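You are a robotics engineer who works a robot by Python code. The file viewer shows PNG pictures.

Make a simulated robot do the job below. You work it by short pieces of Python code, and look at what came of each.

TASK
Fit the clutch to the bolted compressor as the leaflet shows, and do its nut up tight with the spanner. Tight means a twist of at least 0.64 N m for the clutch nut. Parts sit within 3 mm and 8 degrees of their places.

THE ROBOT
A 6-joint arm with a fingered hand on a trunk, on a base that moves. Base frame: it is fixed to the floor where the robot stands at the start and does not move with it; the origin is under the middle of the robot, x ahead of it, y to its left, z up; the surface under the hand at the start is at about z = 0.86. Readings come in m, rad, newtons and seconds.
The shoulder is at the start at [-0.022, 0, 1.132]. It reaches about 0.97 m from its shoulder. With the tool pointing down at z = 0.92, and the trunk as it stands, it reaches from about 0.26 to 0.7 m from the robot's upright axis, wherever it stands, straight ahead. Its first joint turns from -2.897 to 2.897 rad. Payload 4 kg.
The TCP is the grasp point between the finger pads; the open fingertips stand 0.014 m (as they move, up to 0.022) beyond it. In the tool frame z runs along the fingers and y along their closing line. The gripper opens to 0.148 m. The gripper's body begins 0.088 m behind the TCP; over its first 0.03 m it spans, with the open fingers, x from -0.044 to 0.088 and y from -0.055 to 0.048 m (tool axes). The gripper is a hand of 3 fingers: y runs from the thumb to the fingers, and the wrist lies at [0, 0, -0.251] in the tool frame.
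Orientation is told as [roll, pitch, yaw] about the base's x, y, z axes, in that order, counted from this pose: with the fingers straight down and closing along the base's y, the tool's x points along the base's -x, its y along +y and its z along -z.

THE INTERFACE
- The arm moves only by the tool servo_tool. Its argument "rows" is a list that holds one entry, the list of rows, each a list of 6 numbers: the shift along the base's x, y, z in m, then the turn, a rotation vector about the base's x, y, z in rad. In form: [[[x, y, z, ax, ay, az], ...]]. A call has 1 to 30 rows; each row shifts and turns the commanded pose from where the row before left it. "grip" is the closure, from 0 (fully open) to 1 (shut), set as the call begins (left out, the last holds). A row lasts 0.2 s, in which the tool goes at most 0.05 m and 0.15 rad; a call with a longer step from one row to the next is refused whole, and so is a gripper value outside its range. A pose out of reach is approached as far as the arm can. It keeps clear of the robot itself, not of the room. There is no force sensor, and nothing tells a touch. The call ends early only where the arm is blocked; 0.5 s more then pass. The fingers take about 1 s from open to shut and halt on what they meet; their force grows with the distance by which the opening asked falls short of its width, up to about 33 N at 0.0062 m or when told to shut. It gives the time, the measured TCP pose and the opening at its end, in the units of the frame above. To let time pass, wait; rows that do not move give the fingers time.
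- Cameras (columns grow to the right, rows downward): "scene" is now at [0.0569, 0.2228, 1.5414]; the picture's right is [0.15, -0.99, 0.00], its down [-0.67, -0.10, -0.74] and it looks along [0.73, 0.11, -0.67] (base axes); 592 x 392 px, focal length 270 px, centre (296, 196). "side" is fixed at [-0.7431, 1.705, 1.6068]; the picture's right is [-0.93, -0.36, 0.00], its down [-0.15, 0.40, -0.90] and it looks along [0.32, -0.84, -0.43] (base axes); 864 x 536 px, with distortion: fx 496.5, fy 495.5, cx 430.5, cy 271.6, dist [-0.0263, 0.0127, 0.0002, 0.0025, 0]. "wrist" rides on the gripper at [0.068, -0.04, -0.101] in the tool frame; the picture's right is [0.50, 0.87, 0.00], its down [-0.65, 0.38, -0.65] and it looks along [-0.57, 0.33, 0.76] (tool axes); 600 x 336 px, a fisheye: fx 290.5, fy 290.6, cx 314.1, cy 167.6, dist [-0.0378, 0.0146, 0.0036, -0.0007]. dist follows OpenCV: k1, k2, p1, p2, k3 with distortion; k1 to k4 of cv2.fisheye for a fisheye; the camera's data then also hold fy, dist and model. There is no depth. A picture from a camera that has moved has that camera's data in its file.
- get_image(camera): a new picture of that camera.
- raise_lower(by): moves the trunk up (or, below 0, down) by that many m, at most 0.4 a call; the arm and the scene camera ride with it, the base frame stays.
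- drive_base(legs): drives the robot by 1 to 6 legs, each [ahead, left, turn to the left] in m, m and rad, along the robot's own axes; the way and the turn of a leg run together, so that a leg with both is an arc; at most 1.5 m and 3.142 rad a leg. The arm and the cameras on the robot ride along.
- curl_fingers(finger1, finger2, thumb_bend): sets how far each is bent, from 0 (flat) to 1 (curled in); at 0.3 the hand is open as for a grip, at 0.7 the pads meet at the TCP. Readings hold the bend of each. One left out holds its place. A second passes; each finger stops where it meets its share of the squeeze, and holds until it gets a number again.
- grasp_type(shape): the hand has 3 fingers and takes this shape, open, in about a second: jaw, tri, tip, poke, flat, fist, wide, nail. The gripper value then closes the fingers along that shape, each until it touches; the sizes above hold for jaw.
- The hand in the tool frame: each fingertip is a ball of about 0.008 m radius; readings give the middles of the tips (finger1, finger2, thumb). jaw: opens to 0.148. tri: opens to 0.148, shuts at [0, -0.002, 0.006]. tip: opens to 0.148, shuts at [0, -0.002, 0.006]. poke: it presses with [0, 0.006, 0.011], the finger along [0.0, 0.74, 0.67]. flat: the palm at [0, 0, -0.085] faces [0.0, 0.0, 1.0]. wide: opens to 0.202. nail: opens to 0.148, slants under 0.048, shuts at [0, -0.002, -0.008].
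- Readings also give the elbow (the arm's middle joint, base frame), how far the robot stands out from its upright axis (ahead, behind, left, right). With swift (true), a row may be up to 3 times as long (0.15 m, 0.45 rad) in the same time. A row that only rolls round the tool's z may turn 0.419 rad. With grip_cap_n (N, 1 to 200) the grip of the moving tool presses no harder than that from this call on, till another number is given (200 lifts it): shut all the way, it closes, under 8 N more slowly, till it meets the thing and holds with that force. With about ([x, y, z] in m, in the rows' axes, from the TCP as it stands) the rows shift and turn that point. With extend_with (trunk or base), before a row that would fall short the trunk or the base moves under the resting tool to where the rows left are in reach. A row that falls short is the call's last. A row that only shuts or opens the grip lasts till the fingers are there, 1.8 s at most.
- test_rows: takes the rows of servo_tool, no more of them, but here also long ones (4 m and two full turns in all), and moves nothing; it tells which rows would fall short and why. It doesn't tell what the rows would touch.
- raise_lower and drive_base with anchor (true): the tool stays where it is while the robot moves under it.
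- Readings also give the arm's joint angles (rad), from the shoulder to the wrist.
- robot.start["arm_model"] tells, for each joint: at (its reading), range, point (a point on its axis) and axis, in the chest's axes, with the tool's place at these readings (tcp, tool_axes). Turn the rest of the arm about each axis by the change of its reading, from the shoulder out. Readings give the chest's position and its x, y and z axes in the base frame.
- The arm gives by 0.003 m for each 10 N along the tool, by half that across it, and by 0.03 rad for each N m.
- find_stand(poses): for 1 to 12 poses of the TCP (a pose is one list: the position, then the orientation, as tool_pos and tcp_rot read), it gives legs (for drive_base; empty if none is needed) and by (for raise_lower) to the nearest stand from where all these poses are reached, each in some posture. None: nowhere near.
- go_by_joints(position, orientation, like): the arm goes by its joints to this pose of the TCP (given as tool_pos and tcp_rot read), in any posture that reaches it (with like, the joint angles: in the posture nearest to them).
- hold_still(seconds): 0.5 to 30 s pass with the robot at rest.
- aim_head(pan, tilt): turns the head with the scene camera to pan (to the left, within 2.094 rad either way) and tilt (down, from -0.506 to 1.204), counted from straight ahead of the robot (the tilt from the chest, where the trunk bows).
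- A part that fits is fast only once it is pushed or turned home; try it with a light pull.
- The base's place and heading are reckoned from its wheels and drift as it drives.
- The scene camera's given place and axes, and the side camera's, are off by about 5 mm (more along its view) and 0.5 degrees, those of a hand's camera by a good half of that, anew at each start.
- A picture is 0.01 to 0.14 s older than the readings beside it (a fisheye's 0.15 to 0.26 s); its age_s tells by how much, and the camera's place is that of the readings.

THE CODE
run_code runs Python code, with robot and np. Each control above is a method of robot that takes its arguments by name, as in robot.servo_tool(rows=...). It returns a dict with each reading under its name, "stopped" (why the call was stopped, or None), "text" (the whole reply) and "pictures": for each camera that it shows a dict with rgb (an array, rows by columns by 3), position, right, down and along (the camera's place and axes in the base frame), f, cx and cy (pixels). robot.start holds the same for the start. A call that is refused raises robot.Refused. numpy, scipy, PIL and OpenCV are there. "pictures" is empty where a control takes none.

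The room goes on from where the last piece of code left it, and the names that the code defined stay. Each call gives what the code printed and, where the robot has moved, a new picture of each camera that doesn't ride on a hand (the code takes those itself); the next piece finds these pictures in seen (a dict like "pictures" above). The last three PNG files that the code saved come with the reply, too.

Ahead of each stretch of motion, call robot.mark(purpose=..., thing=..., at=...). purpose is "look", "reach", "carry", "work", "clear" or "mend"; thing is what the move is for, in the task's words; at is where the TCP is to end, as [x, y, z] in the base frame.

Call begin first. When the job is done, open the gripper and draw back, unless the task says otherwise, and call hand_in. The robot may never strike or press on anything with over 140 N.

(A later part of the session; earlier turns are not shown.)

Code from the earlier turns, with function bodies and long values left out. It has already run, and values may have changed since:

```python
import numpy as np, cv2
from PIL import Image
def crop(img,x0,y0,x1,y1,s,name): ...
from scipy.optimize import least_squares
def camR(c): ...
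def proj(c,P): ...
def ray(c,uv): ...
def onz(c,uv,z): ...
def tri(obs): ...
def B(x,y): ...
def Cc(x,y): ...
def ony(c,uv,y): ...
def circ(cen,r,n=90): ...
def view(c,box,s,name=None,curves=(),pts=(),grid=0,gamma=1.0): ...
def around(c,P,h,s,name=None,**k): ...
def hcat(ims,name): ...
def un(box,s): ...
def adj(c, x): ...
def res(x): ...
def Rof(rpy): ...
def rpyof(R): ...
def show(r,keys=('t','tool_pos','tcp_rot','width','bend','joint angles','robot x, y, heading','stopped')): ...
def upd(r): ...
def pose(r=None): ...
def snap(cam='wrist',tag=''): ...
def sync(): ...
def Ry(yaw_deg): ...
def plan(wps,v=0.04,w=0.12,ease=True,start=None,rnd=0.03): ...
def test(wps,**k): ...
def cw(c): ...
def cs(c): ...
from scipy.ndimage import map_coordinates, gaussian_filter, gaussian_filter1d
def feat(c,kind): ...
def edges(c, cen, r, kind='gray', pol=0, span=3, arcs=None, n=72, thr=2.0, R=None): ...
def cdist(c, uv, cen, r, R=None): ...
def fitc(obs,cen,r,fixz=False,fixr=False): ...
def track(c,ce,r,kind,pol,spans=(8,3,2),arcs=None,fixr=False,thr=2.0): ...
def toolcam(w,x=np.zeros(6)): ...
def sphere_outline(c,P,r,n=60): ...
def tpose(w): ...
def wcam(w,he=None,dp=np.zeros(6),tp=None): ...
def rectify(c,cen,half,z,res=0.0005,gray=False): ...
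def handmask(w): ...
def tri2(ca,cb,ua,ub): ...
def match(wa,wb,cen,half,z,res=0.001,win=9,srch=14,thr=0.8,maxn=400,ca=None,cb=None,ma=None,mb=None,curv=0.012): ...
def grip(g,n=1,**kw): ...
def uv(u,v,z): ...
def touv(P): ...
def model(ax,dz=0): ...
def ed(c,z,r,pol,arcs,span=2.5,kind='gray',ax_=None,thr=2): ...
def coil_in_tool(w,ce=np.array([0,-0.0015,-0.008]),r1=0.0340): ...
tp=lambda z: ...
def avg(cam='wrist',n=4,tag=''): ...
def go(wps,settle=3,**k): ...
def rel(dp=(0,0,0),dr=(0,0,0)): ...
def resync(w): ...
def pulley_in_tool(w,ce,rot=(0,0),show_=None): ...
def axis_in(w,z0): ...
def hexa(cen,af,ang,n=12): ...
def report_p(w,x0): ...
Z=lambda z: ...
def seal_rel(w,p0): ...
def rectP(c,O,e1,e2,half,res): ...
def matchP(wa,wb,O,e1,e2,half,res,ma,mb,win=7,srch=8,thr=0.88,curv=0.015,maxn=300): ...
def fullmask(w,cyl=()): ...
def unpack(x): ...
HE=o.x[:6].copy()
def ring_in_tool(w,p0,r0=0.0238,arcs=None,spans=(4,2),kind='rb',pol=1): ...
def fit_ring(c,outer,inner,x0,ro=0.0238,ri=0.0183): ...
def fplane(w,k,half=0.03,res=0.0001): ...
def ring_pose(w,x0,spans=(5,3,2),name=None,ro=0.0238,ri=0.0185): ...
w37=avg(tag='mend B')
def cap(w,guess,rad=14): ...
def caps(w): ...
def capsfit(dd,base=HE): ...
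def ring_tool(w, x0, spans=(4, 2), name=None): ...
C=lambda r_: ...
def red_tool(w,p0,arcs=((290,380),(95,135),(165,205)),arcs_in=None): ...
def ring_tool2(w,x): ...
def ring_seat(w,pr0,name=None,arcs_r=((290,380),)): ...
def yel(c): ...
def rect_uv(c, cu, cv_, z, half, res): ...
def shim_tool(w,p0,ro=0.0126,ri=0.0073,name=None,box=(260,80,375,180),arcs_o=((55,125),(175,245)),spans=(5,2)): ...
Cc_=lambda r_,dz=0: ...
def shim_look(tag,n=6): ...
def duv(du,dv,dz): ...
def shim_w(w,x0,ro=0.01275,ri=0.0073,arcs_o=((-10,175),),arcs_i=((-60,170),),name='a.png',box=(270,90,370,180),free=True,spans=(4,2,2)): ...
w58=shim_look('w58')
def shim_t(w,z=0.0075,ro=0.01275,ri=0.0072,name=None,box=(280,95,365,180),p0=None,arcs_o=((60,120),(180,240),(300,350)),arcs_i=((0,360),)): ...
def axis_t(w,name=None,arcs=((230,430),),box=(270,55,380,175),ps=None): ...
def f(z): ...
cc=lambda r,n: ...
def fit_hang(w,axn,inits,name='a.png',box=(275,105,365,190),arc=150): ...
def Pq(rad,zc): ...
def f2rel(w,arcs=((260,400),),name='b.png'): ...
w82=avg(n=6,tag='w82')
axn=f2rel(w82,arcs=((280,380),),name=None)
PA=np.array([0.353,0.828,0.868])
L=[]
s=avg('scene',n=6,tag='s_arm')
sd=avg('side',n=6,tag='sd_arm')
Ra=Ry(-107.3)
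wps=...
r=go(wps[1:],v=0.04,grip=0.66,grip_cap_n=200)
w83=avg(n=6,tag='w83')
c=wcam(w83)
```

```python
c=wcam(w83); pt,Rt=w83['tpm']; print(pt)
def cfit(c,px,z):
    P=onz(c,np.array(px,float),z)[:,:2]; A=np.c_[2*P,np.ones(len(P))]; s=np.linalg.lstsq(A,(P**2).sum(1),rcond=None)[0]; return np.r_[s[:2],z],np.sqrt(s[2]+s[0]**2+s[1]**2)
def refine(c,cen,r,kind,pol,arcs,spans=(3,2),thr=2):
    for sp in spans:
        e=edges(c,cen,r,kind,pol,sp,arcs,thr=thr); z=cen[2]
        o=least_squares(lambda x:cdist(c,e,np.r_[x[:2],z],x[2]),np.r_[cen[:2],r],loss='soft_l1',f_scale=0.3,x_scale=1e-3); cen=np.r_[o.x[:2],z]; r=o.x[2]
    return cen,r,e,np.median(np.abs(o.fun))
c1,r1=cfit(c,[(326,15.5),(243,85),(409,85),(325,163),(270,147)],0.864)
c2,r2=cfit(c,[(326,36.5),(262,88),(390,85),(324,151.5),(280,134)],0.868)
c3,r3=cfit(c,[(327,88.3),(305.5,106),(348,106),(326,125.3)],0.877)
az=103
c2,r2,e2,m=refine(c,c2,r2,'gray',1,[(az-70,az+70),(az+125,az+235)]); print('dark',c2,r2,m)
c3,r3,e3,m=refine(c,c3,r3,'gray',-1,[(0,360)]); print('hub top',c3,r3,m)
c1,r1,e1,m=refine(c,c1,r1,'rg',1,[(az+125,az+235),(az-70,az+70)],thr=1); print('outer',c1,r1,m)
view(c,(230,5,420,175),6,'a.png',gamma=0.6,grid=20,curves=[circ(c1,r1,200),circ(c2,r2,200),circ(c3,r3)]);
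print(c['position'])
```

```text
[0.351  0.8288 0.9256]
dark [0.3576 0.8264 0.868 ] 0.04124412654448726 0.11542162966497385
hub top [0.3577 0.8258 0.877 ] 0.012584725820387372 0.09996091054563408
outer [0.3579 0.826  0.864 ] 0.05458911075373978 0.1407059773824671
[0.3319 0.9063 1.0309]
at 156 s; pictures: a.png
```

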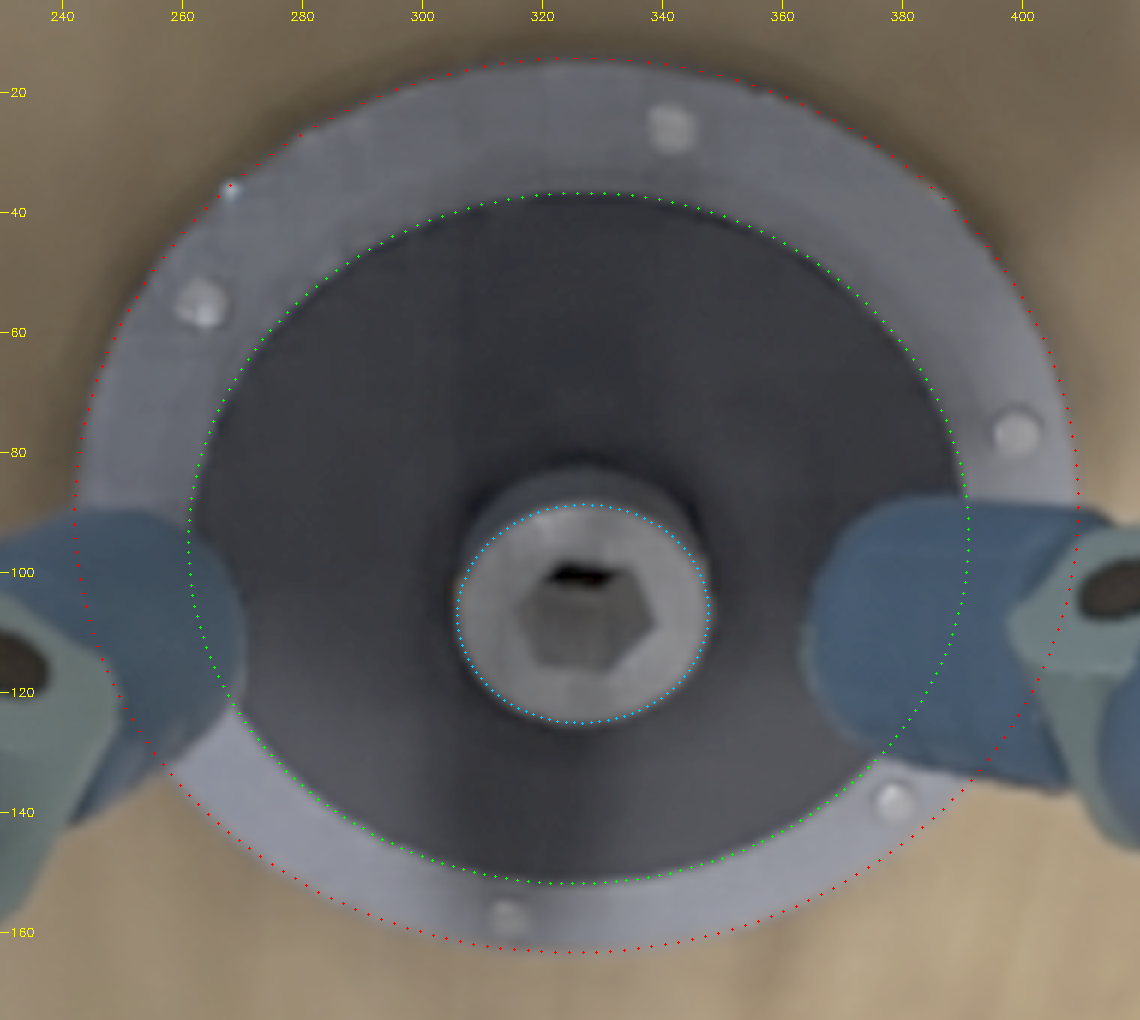

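```python
def hexfit(c,cen,af,ang,pol=1,span=2,skip=None,thr=1.5):
    F=feat(c,'gray'); x=np.r_[cen[:2],af,ang]; z=cen[2]
    for it in range(3):
        E=[]
        for k in range(6):
            if skip and k in skip: continue
            a=np.radians(x[3]+60*k); n=np.array([np.cos(a),np.sin(a),0]); t=np.array([-n[1],n[0],0])
            for s_ in np.linspace(-0.33,0.33,7):
                P=np.r_[x[:2],z]+n*x[2]/2+t*s_*x[2]/np.sqrt(3); d=np.linspace(-1,1,41)*span*0.0005
                q=proj(c,P+d[:,None]*n); pr=map_coordinates(F,[q[:,1],q[:,0]],order=3); g=gaussian_filter1d(pr,3,order=1); g=np.abs(g) if pol==0 else g*pol
                i=np.argmax(g[4:-4])+4
                if 4<i<36: E.append((k,P+d[i]*n))
        def f(y): return np.array([((P[:2]-y[:2])@[np.cos(np.radians(y[3]+60*k)),np.sin(np.radians(y[3]+60*k))]-y[2]/2)*1000 for k,P in E])
        o=least_squares(f,x,loss='soft_l1',f_scale=0.1,x_scale=[1e-3,1e-3,1e-3,5]); x=o.x
    return x,np.median(np.abs(o.fun)),len(E)
V=onz(c,np.array([(322.5,98.3),(334.7,99),(339.2,108.5),(331.5,116.8),(319.5,115.8),(315.2,106)]),0.877); D=V[:,:2]-V[:,:2].mean(0)
an=np.degrees(np.arctan2(D[:,1],D[:,0])); print((an+30)%60,np.linalg.norm(D,axis=1),V.mean(0))
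print(hexfit(c,c3,0.0124,np.mean((an+30)%60)))
resync(w83)
tg=np.array([0.3577,0.8260,0.8865])
r=go([(tg+[0,0,0.012],None),(tg,None)],v=0.014,grip=0.76); print(r['fingertips'])
w84=avg(n=6,tag='w84'); c4=wcam(w84); print(w84['tpm'][0])
for z in (0.875,0.877,0.879):
    a_,ra,_,m=refine(c,np.r_[c3[:2],z]+np.r_[(c['position'][:2]-c3[:2])*(z-0.877)/0.154,0],r3,'gray',-1,[(0,360)])
    b_,rb,_,m2=refine(c4,a_,r3,'gray',-1,[(az-30,az+30),(az+90,az+270)],spans=(4,2,2)); print(z,a_,ra,b_,rb,m2)
view(c4,(270,90,370,180),10,'a.png',gamma=0.6,grid=10,curves=[circ(c3,r3),circ(np.r_[c3[:2],0.8685],r3)]);
```

```text
[37.4829 35.9903 37.937  36.3495 35.2389 34.9754] [0.0069 0.0073 0.0074 0.0071 0.0074 0.0072] [0.3579 0.8258 0.877 ]
(array([ 0.3578,  0.8258,  0.0124, 33.1651]), np.float64(0.11229642245480335), 42)
t: 157.1 | tool_pos: [0.359, 0.827, 0.8869] | tcp_rot: [0.0, 0.004, -1.871] | width: 0.0339 | bend: [0.61, 0.61, 0.61] | joint angles: [-0.677, 0.602, 0.0, 1.817, -0.131, 0.628, 1.265] | robot x, y, heading: [0.0491, 0.4489, 0.182] | stopped: None
   err mm [1.3 1.  0.4] rot mrad [ 0. -1. -0.]
[[0.0222, 0.0121, 0.0059], [-0.0223, 0.0116, 0.0059], [-0.0004, -0.0261, 0.0059]]
[0.3588 0.8259 0.886 ]
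0.875 [0.358  0.8247 0.875 ] 0.012748688001839283 [0.3586 0.8247 0.875 ] 0.012953357285147096 0.09402719344582369
0.877 [0.3577 0.8258 0.877 ] 0.012585028888989653 [0.3583 0.826  0.877 ] 0.012728811538802776 0.10463716371468808
0.879 [0.3573 0.8268 0.879 ] 0.012422063558743627 [0.3579 0.8274 0.879 ] 0.012508673920126837 0.0956163593596691
at 157 s; pictures: scene, side, a.png
```

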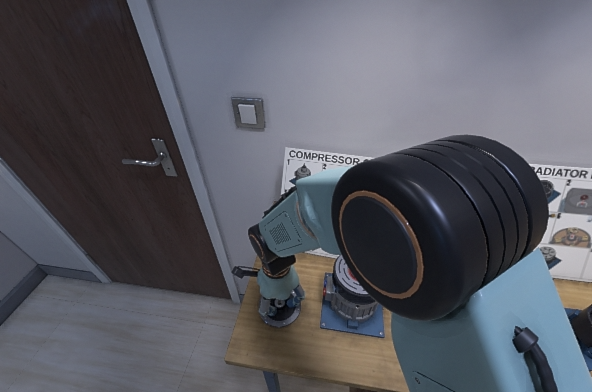

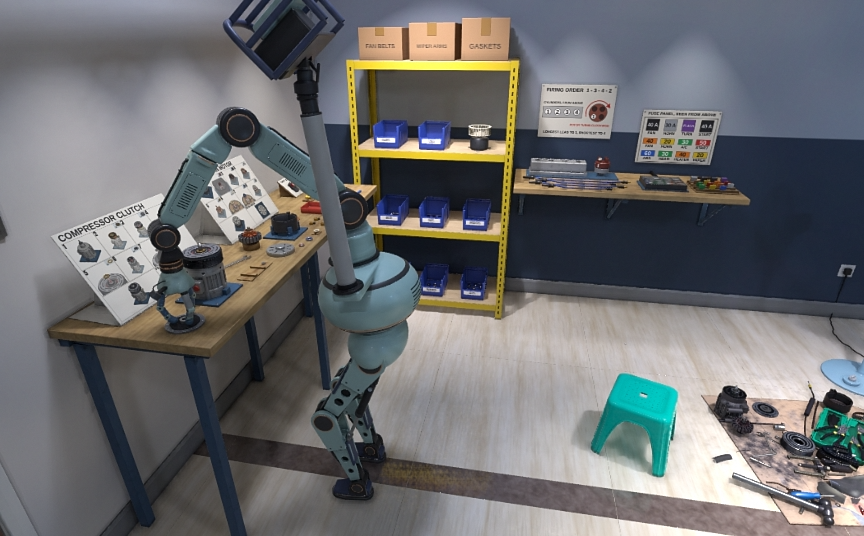

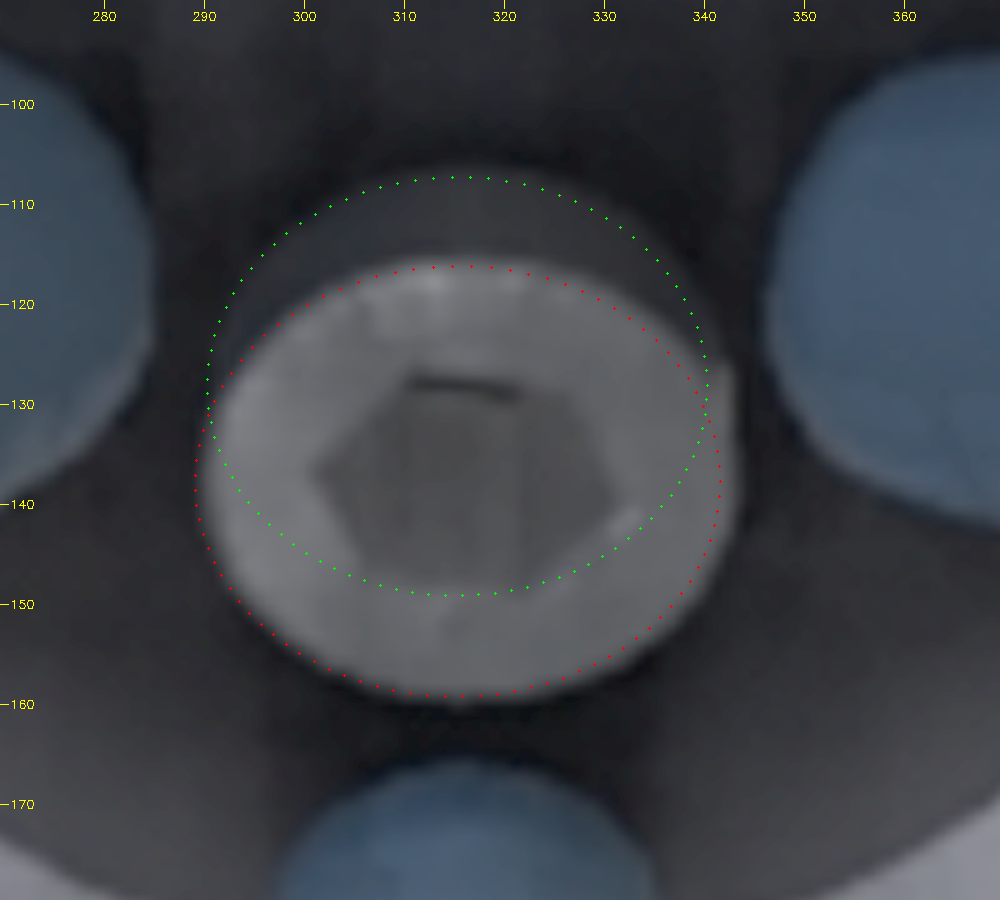

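```python
def hub_t(w,p0=None,name=None,box=(270,90,370,180),ang=None,r=0.0127):
    tc=toolcam(w,HE); p=np.array(p0,float)
    arcs=[(300,360),(65,115),(185,235)]
    for sp in (4,2,2):
        e=edges(tc,p,r,'gray',-1,sp,arcs,thr=2)
        o=least_squares(lambda x:np.r_[cdist(tc,e,x,r)],p,loss='soft_l1',f_scale=0.3,x_scale=1e-3); pf=o.x
        o2=least_squares(lambda x:cdist(tc,e,np.r_[x[:2],p0[2]],x[2]),np.r_[p[:2],r],loss='soft_l1',f_scale=0.3,x_scale=1e-3); p=np.r_[o2.x[:2],p0[2]]
    print('hub in tool: free',pf,' fixed z',p,'r',o2.x[2].round(5),len(e))
    cur=[circ(p,o2.x[2])]
    if ang is not None:
        h,m,n=hexfit(tc,p,0.0124,ang); print('hex in tool',h,m,n); cur.append(hexa(np.r_[h[:2],p[2]],h[2],h[3]))
    if name: view(tc,box,10,name,gamma=0.6,grid=10,curves=cur)
    return pf,p
print(hexfit(c4,np.r_[0.3583,0.826,0.877],0.0124,35))
robot.mark(purpose='reach',thing='armature plate',at=[0.358,0.826,0.881])
r=go([rel((-0.0003,0,-0.0055))],v=0.004,settle=1)
r=grip(1.0,n=1,grip_cap_n=28)
w85=avg(n=6,tag='w85'); pf,p=hub_t(w85,(0,0,0.005),'a.png')
robot.mark(purpose='carry',thing='armature plate',at=[0.4243,0.656,1.038])
r=go([rel((0,0,0.012))],v=0.008,settle=2); print(r['fingertips'])
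w86=avg(n=6,tag='w86'); pf,p=hub_t(w86,(0,0,0.005),'b.png')
```

```text
(array([ 0.358 ,  0.8261,  0.0128, 34.6625]), np.float64(0.17380263893675532), 42)
t: 158.1 | tool_pos: [0.3595, 0.8262, 0.8838] | tcp_rot: [-0.002, 0.004, -1.871] | width: 0.0352 | bend: [0.61, 0.61, 0.61] | joint angles: [-0.675, 0.607, 0.0, 1.812, -0.127, 0.625, 1.26] | robot x, y, heading: [0.0491, 0.4489, 0.182] | stopped: None
   err mm [2.1 0.2 2.8] rot mrad [ 1.  1. -0.]
t: 158.8 | tool_pos: [0.3581, 0.8266, 0.8851] | tcp_rot: [-0.005, 0.006, -1.872] | width: 0.023 | bend: [0.64, 0.64, 0.64] | joint angles: [-0.675, 0.607, 0.0, 1.812, -0.124, 0.627, 1.257] | robot x, y, heading: [0.0491, 0.449, 0.182] | stopped: None
   tips [[0.0168, 0.0098, 0.0061], [-0.0168, 0.0095, 0.0061], [0.0001, -0.0186, 0.0067]]
hub in tool: free [-0.0006 -0.0005  0.0067]  fixed z [ 0.0004 -0.0011  0.005 ] r 0.01251 35
t: 160.0 | tool_pos: [0.3588, 0.8265, 0.8912] | tcp_rot: [-0.001, 0.002, -1.871] | width: 0.0175 | bend: [0.69, 0.69, 0.66] | joint angles: [-0.677, 0.592, 0.0, 1.815, -0.129, 0.639, 1.264] | robot x, y, heading: [0.0491, 0.449, 0.182] | stopped: None
   err mm [ 1.4  0.5 -1.8] rot mrad [-1.  0. -0.]
[[0.0108, 0.0045, 0.0045], [-0.0116, 0.0058, 0.0025], [0.0, -0.0111, 0.0019]]
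hub in tool: free [-0.0139  0.0061  0.0037]  fixed z [-0.0149  0.0067  0.005 ] r 0.01286 12
at 160 s; pictures: scene, side, a.png, b.png
```

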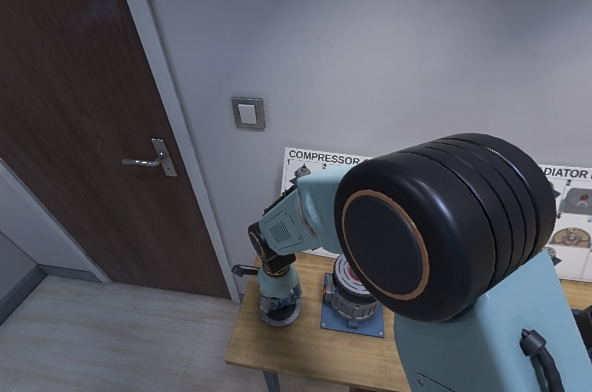

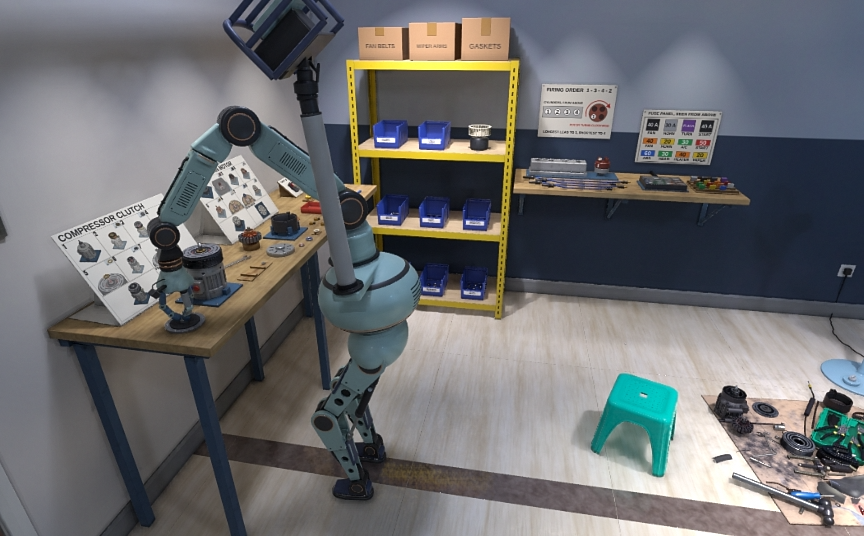

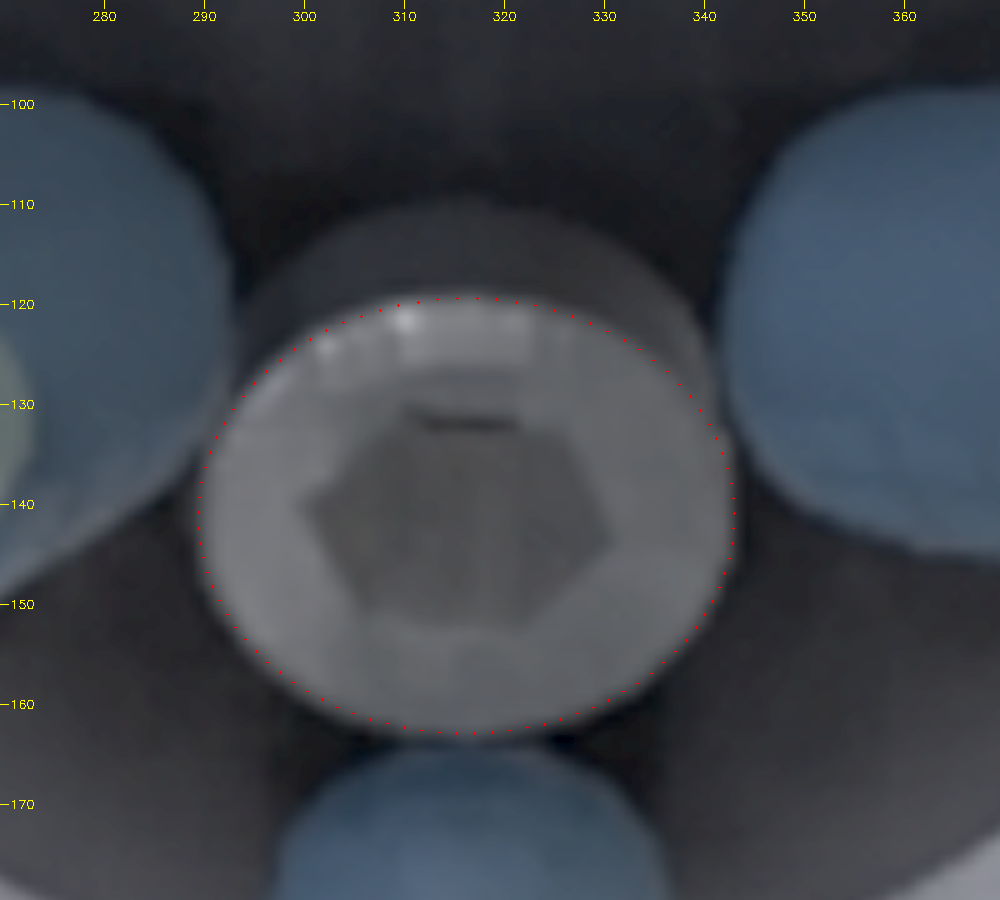

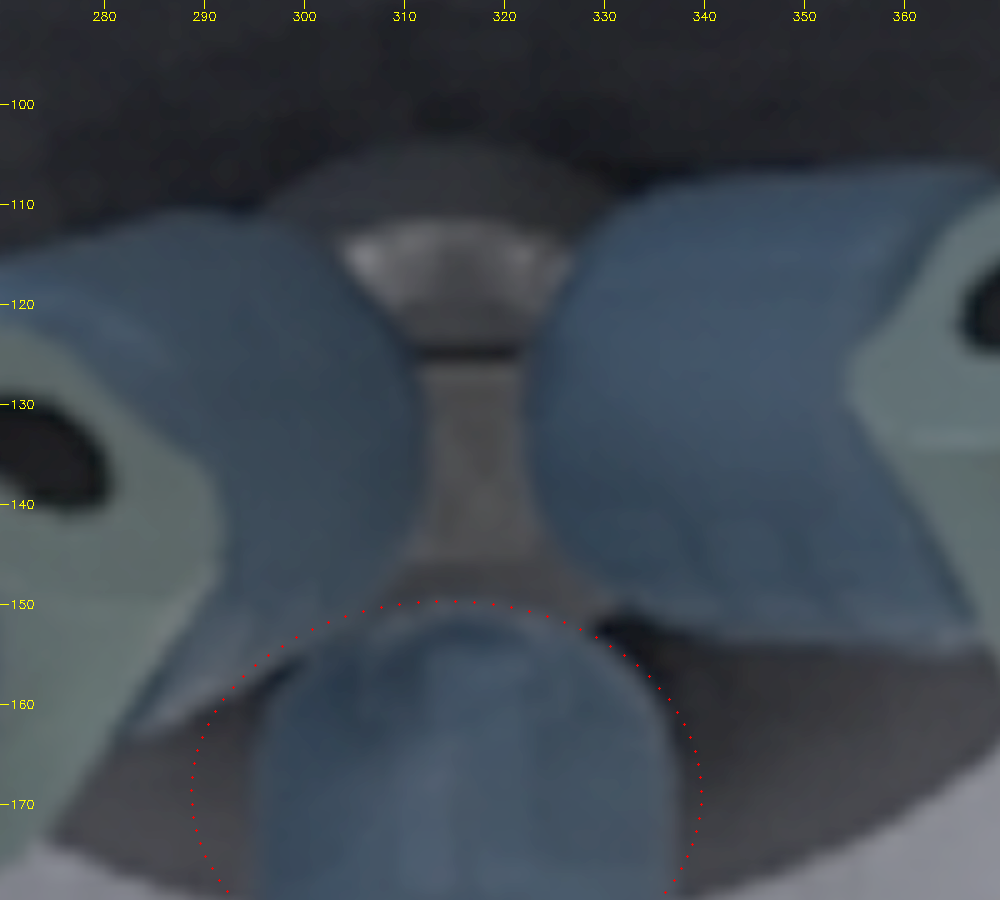

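```python
L=[]
for i in range(1,87):
    v=globals().get('w%d'%i)
    if isinstance(v,dict) and v.get('tips') is not None: L.append((i,np.round(np.linalg.norm(np.array(v['tips'])[:,:2],axis=1)*1000,1).tolist(),np.round(np.array(v['tips'])[:,2]*1000,1).tolist(),round(float(v['tp'][2]),4)))
for l in L[:52]: print(l)
```

```text
(1, [82.2, 81.7, 81.8], [5.7, 6.3, 6.3], 1.1898)
(2, [68.9, 69.1, 68.6], [6.2, 5.9, 6.4], 0.9903)
(3, [68.9, 69.1, 68.6], [6.2, 5.9, 6.4], 0.9903)
(4, [68.9, 69.1, 68.6], [6.2, 5.9, 6.4], 0.9304)
(5, [68.9, 69.1, 68.6], [6.2, 5.9, 6.4], 0.9304)
(6, [68.9, 69.1, 68.6], [6.2, 5.9, 6.4], 0.8828)
(7, [68.9, 69.1, 68.6], [6.2, 5.9, 6.4], 0.8828)
(8, [51.4, 51.5, 54.8], [5.8, 6.0, 6.5], 0.8823)
(9, [51.4, 51.7, 54.8], [5.8, 6.4, 6.5], 1.1398)
(10, [51.7, 51.7, 54.3], [5.7, 6.4, 5.7], 1.1397)
(11, [51.7, 51.7, 54.3], [5.7, 6.4, 5.7], 1.0422)
(12, [51.7, 51.7, 54.3], [5.7, 6.4, 5.7], 1.0427)
(13, [51.7, 51.7, 54.3], [5.7, 6.4, 5.7], 1.0084)
(14, [51.7, 51.0, 54.3], [5.7, 6.0, 5.7], 0.9926)
(15, [51.7, 52.6, 54.3], [5.7, 4.7, 5.7], 0.9923)
(16, [50.9, 53.0, 54.3], [6.1, 5.4, 5.7], 0.993)
(17, [81.7, 82.1, 82.6], [6.4, 5.5, 6.3], 0.9849)
(18, [81.7, 82.1, 82.6], [6.4, 5.5, 6.3], 0.8837)
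(19, [61.5, 64.8, 64.3], [5.9, 6.0, 6.3], 0.8833)
(20, [58.9, 64.5, 66.2], [6.6, 6.5, 5.8], 1.0801)
(21, [58.9, 64.5, 66.2], [6.6, 6.5, 5.8], 1.0801)
(22, [58.9, 64.5, 66.2], [6.6, 6.5, 5.8], 1.0496)
(23, [58.4, 64.1, 66.2], [6.9, 6.0, 5.8], 1.038)
(24, [58.4, 64.1, 66.2], [6.9, 6.0, 5.8], 1.0229)
(25, [58.4, 65.0, 66.2], [4.6, 5.5, 5.8], 1.0093)
(26, [58.5, 65.0, 66.2], [6.0, 5.5, 5.8], 1.0088)
(27, [58.1, 65.0, 66.2], [6.2, 5.5, 5.8], 1.0132)
(28, [78.8, 80.6, 81.3], [6.2, 5.9, 4.9], 1.0081)
(29, [82.3, 81.6, 82.0], [6.0, 5.4, 5.2], 1.0768)
(30, [40.7, 41.4, 41.5], [2.7, 2.6, 3.0], 0.9464)
(31, [36.4, 35.1, 35.1], [-3.1, -3.6, -4.2], 0.8968)
(32, [35.8, 36.1, 35.1], [-4.2, -3.5, -4.2], 0.8671)
(33, [22.1, 25.1, 26.6], [-10.4, -8.5, -10.3], 0.863)
(34, [18.1, 20.5, 24.7], [-10.9, -8.6, -9.1], 0.8636)
(35, [18.1, 20.5, 24.7], [-10.9, -8.6, -9.1], 0.8636)
(36, [24.4, 26.4, 25.5], [-7.6, -8.2, -7.7], 0.8676)
(37, [24.4, 25.5, 25.2], [-7.6, -8.6, -8.0], 0.873)
(38, [24.4, 25.5, 25.2], [-7.6, -8.6, -8.0], 0.8731)
(39, [42.0, 42.2, 41.1], [3.2, 2.0, 2.0], 0.8852)
(40, [42.0, 42.2, 41.1], [3.2, 2.0, 2.5], 0.8812)
(41, [36.6, 37.0, 35.9], [6.6, 6.1, 5.7], 0.8943)
(42, [36.6, 37.0, 35.9], [6.6, 6.1, 5.7], 0.8794)
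(43, [31.5, 30.3, 32.1], [5.8, 5.5, 5.6], 0.8808)
(44, [31.5, 29.9, 32.1], [5.8, 6.3, 5.6], 0.8924)
(45, [31.5, 29.9, 29.9], [5.8, 6.3, 5.8], 1.0376)
(46, [29.7, 29.1, 30.3], [5.7, 5.6, 4.6], 1.032)
(47, [36.0, 35.9, 35.4], [6.3, 6.2, 6.0], 1.0321)
(48, [21.7, 20.7, 21.8], [6.3, 6.0, 5.8], 1.0267)
(49, [26.7, 27.8, 26.5], [5.1, 5.0, 6.6], 1.0447)
(50, [26.7, 26.0, 26.5], [5.1, 5.9, 6.6], 0.8926)
(51, [26.7, 26.0, 26.5], [5.1, 5.9, 6.6], 0.8802)
(52, [17.2, 17.2, 18.9], [4.3, 5.4, 5.0], 0.8808)
at 160 s; pictures: none, as the robot has not moved
```

```python
def tipview(w,name,box=(200,70,440,230),s=5):
    tc=toolcam(w,HE); return view(tc,box,s,name,gamma=0.6,grid=20,curves=[sphere_outline(tc,t,0.008) for t in w['tips']])
tipview(w37,'a.png'); tipview(w58,'b.png'); tipview(w86,'c.png');
print(robot.start['text'][:3000])
```

```text
t: 0.0
tool_pos: [0.3979, -0.0771, 1.1889]
tcp_rot: [0.0, -0.001, 0.0]
width: 0.1481
shape: jaw
bend: [0.3, 0.3, 0.3]
fingertips: [[0.071, 0.0414, 0.0057], [-0.0708, 0.0407, 0.0063], [0.0006, -0.0818, 0.0063]]
joint angles: [0.201, 0.005, 0.0, 1.719, 0.026, 1.293, -1.777]
elbow: [0.0623, -0.0071, 1.4975]
trunk travel left (down, up): [-0.281, 0.036]
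robot x, y, heading: [-0.0001, 0.0025, 0.001]
stands out: [0.482, 0.273, 0.331, 0.26]
chest position: [-0.0514, 0.0003, 1.1351]
chest axes: [[0.9921, 0.0, -0.1251], [0.0, 1.0, 0.0], [0.1251, 0.0, 0.9921]]
head pan, tilt: [0.148, 0.738]
at 160 s; pictures: a.png, b.png, c.png
```

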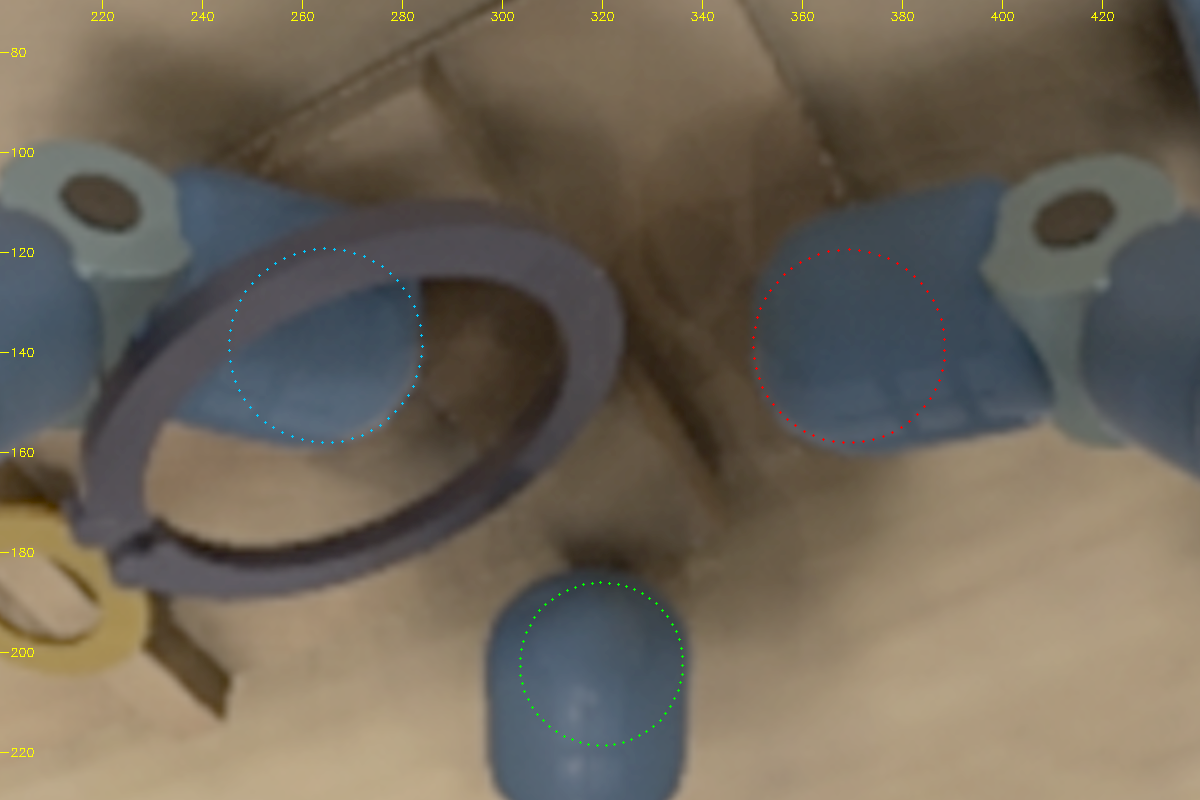

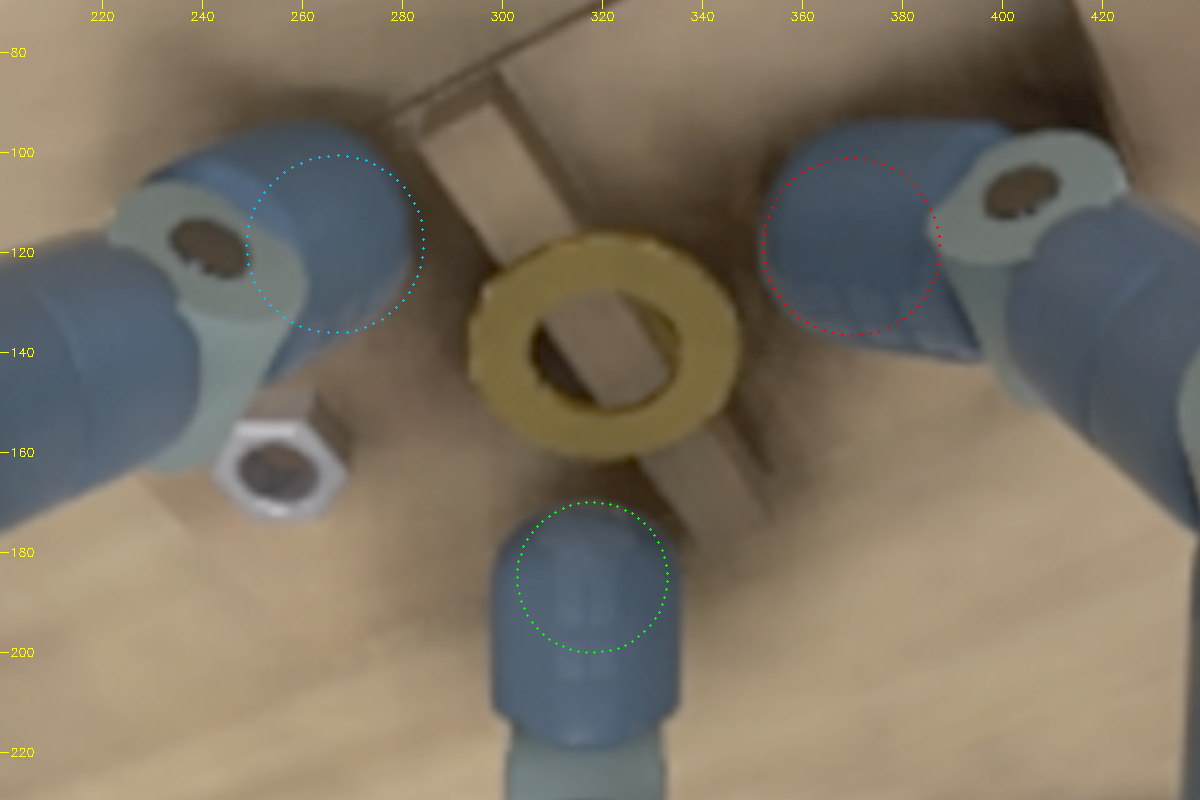

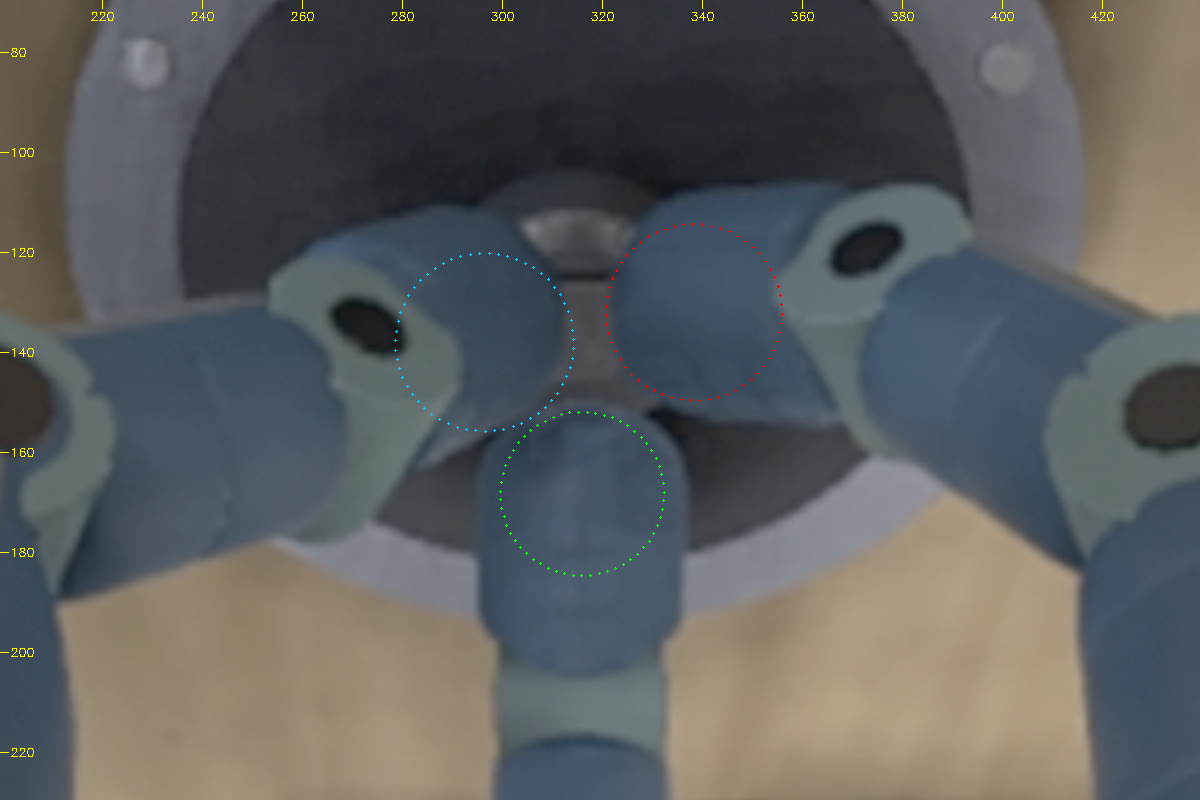

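```python
c=wcam(w83)
cur=[circ(np.r_[0.358,0.826,z],0.095,120) for z in (0.90,0.95)]
Image.fromarray(view(c,(150,120,500,336),3.4,None,gamma=0.6,grid=20,curves=cur)).save('a.png')
s=seen['scene']; S=cs(s)
view(S,(240,240,400,345),7,'b.png',gamma=0.7,grid=10,curves=cur+[circ(np.r_[0.4243,0.656,0.95],0.08,120)]);
```

```text
at 160 s; pictures: a.png, b.png
```

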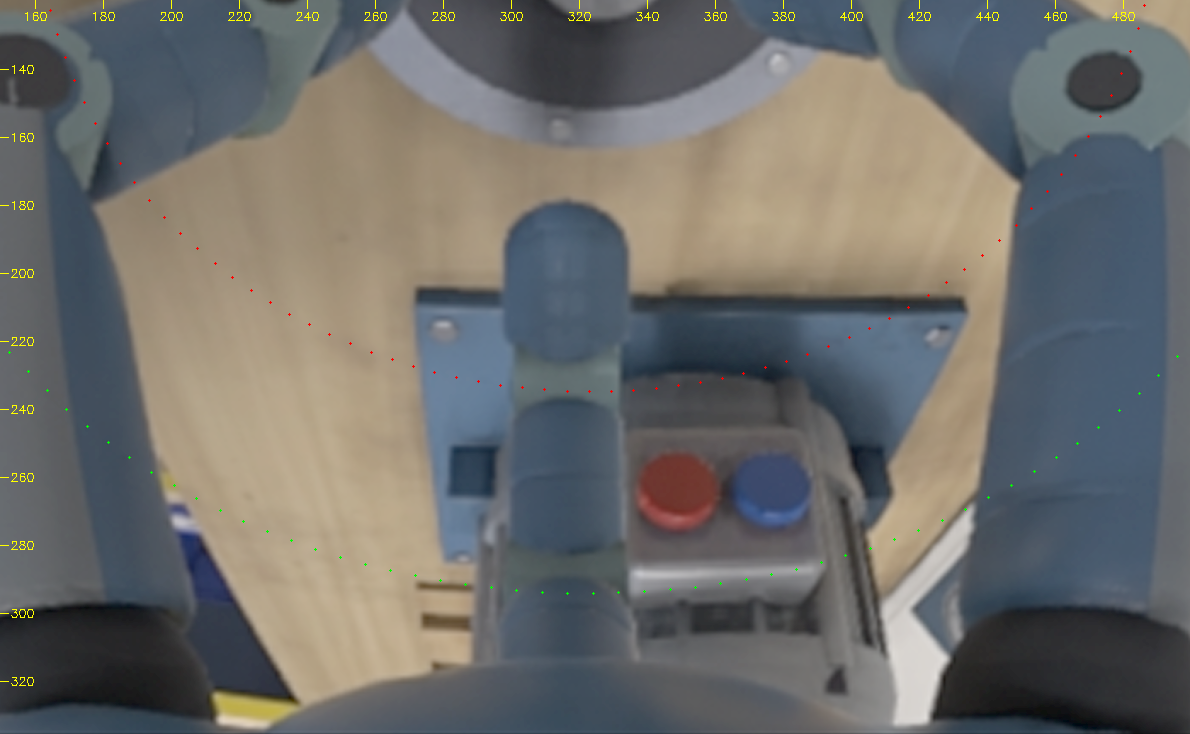

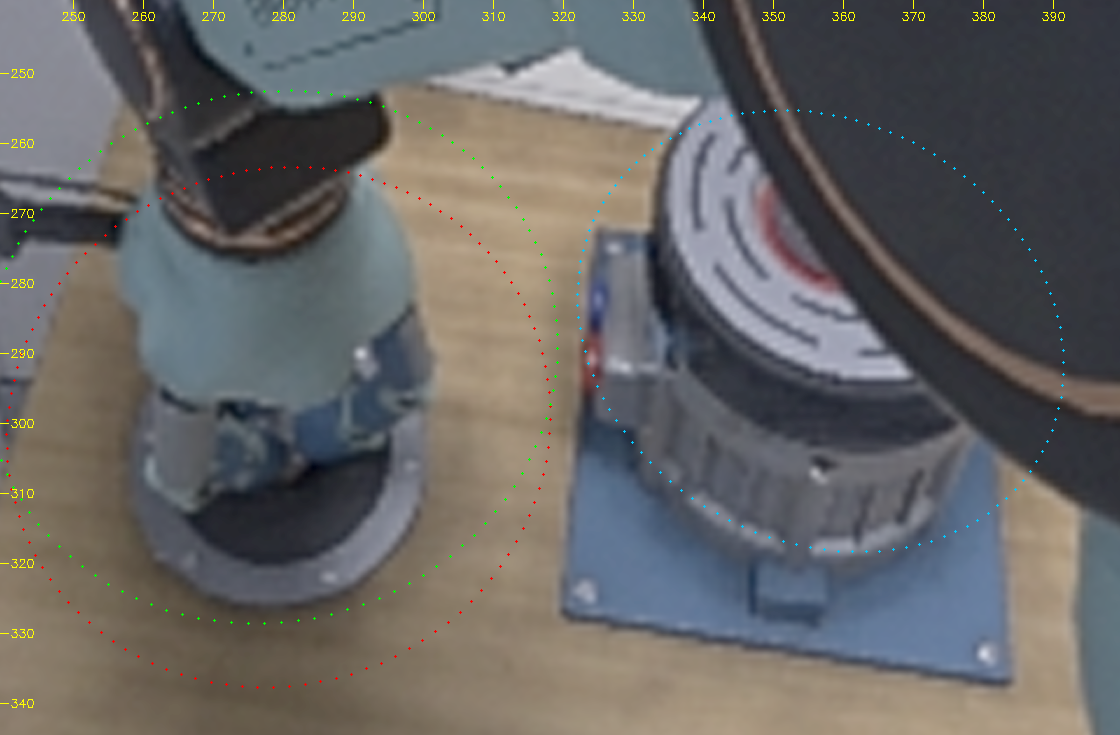

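```python
robot.mark(purpose='mend',thing='armature plate',at=[0.358,0.826,0.867])
r=go([(np.array([0.3572,0.8275,0.905]),None)],v=0.012,settle=0,grip=0.85,quiet=True)
r=upd(robot.grasp_type(shape='nail')); show(r)
r=go([(np.array([0.3574,0.8265,0.895]),None),(np.array([0.3576,0.826,0.873]),None)],v=0.005,grip=0.75,grip_cap_n=12); print(r['fingertips'])
w87=avg(n=6,tag='w87'); c=wcam(w87); pt,Rt=w87['tpm']; print(pt)
b_,rb,_,m2=refine(c,np.r_[0.358,0.826,0.877],0.0127,'gray',-1,[(az-30,az+30),(az+90,az+270)],spans=(5,2,2)); print(b_,rb,m2)
print(hexfit(c,b_,0.0126,35))
view(c,(230,80,410,220),6,'a.png',gamma=0.6,grid=10,curves=[circ(b_,rb)]+[sphere_outline(c,pt+Rt@np.array(t),0.008) for t in w87['tips']]);
```

```text
t: 161.8 | tool_pos: [0.3593, 0.8265, 0.9038] | tcp_rot: [-0.001, 0.004, -1.871] | width: 0.1429 | bend: [0.31, 0.3, 0.32] | joint angles: [-0.681, 0.569, 0.0, 1.808, -0.126, 0.667, 1.26] | robot x, y, heading: [0.0491, 0.449, 0.182] | stopped: None
t: 164.4 | tool_pos: [0.3589, 0.8261, 0.8727] | tcp_rot: [-0.002, 0.004, -1.871] | width: 0.0396 | bend: [0.67, 0.68, 0.4] | joint angles: [-0.674, 0.628, 0.0, 1.813, -0.133, 0.604, 1.267] | robot x, y, heading: [0.0491, 0.449, 0.182] | stopped: None
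   err mm [ 1.3  0.1 -0.3] rot mrad [ 1.  1. -0.]
[[0.02, 0.0121, -0.0098], [-0.018, 0.0108, -0.0096], [0.0002, -0.0419, -0.0012]]
[0.3593 0.8259 0.8726]
[0.363  0.8262 0.877 ] 0.011713575217628574 0.19660503219548964
(array([ 0.3631,  0.8261,  0.0118, 36.4687]), np.float64(0.30121777686357376), 36)
at 164 s; pictures: scene, side, a.png
```

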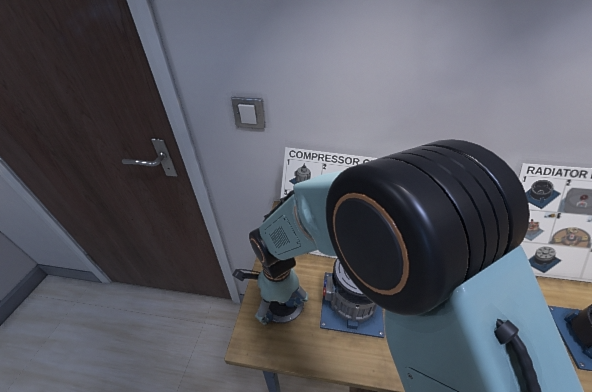

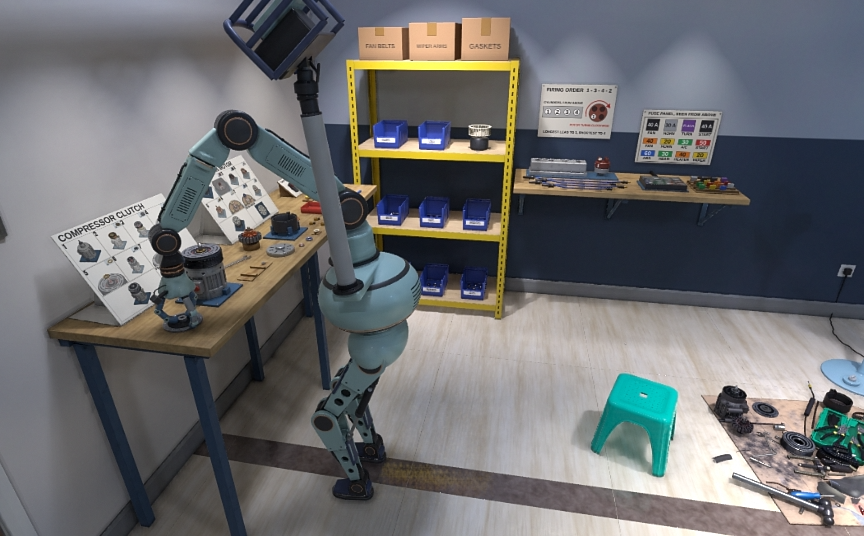

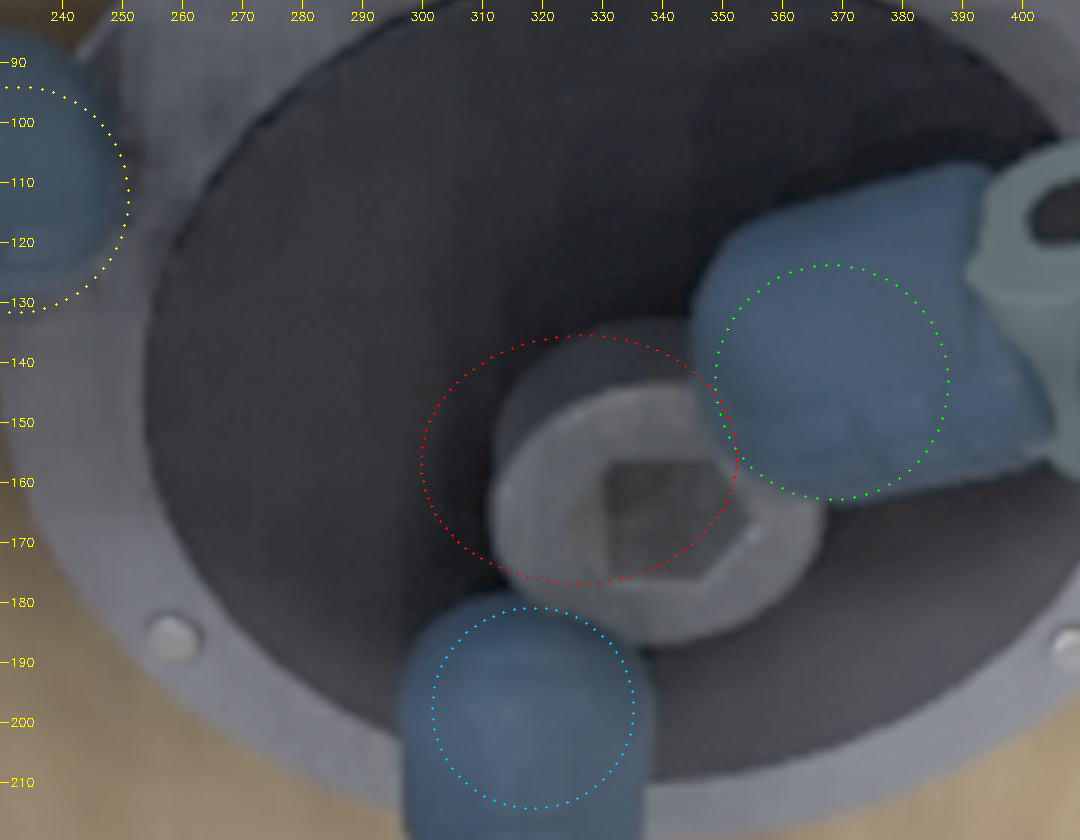

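```python
b_,rb=cfit(c,[(311.5,166),(339,143.5),(367,165),(340,187),(322,148)],0.877); print(b_,rb)
tg=np.r_[b_[:2],0.889]
robot.mark(purpose='mend',thing='armature plate',at=[float(tg[0]),float(tg[1]),0.867])
r=go([rel((0,0,0.012)),(tg,None)],v=0.012,settle=5,grip=0.74,grip_cap_n=200); print(r['fingertips'])
w88=avg(n=6,tag='w88'); c=wcam(w88); pt,Rt=w88['tpm']; print(pt)
b_,rb,_,m2=refine(c,b_,0.0127,'gray',-1,[(az-30,az+30),(az+90,az+270)],spans=(6,3,2)); print(b_,rb,m2)
print(hexfit(c,b_,0.0126,35))
view(c,(230,70,410,210),6,'a.png',gamma=0.6,grid=10,curves=[circ(b_,rb)]+[sphere_outline(c,pt+Rt@np.array(t),0.008) for t in w88['tips']]);
```

```text
[0.3702 0.8223 0.877 ] 0.012969266280922782
t: 166.3 | tool_pos: [0.3712, 0.8222, 0.8884] | tcp_rot: [-0.001, 0.004, -1.871] | width: 0.0361 | bend: [0.64, 0.64, 0.53] | joint angles: [-0.653, 0.606, 0.0, 1.796, -0.124, 0.642, 1.234] | robot x, y, heading: [0.0491, 0.449, 0.182] | stopped: None
   err mm [ 1.  -0.1 -0.6] rot mrad [ 1. -0. -0.]
[[0.0223, 0.013, -0.0075], [-0.0227, 0.0136, -0.0083], [0.0001, -0.0273, -0.0079]]
[0.3715 0.8215 0.8878]
[0.3611 0.8249 0.877 ] 0.012619565521010899 0.07810254862705736
(array([ 0.3607,  0.8249,  0.013 , 44.2882]), np.float64(0.14821933424620168), 42)
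at 166 s; pictures: scene, side, a.png
```

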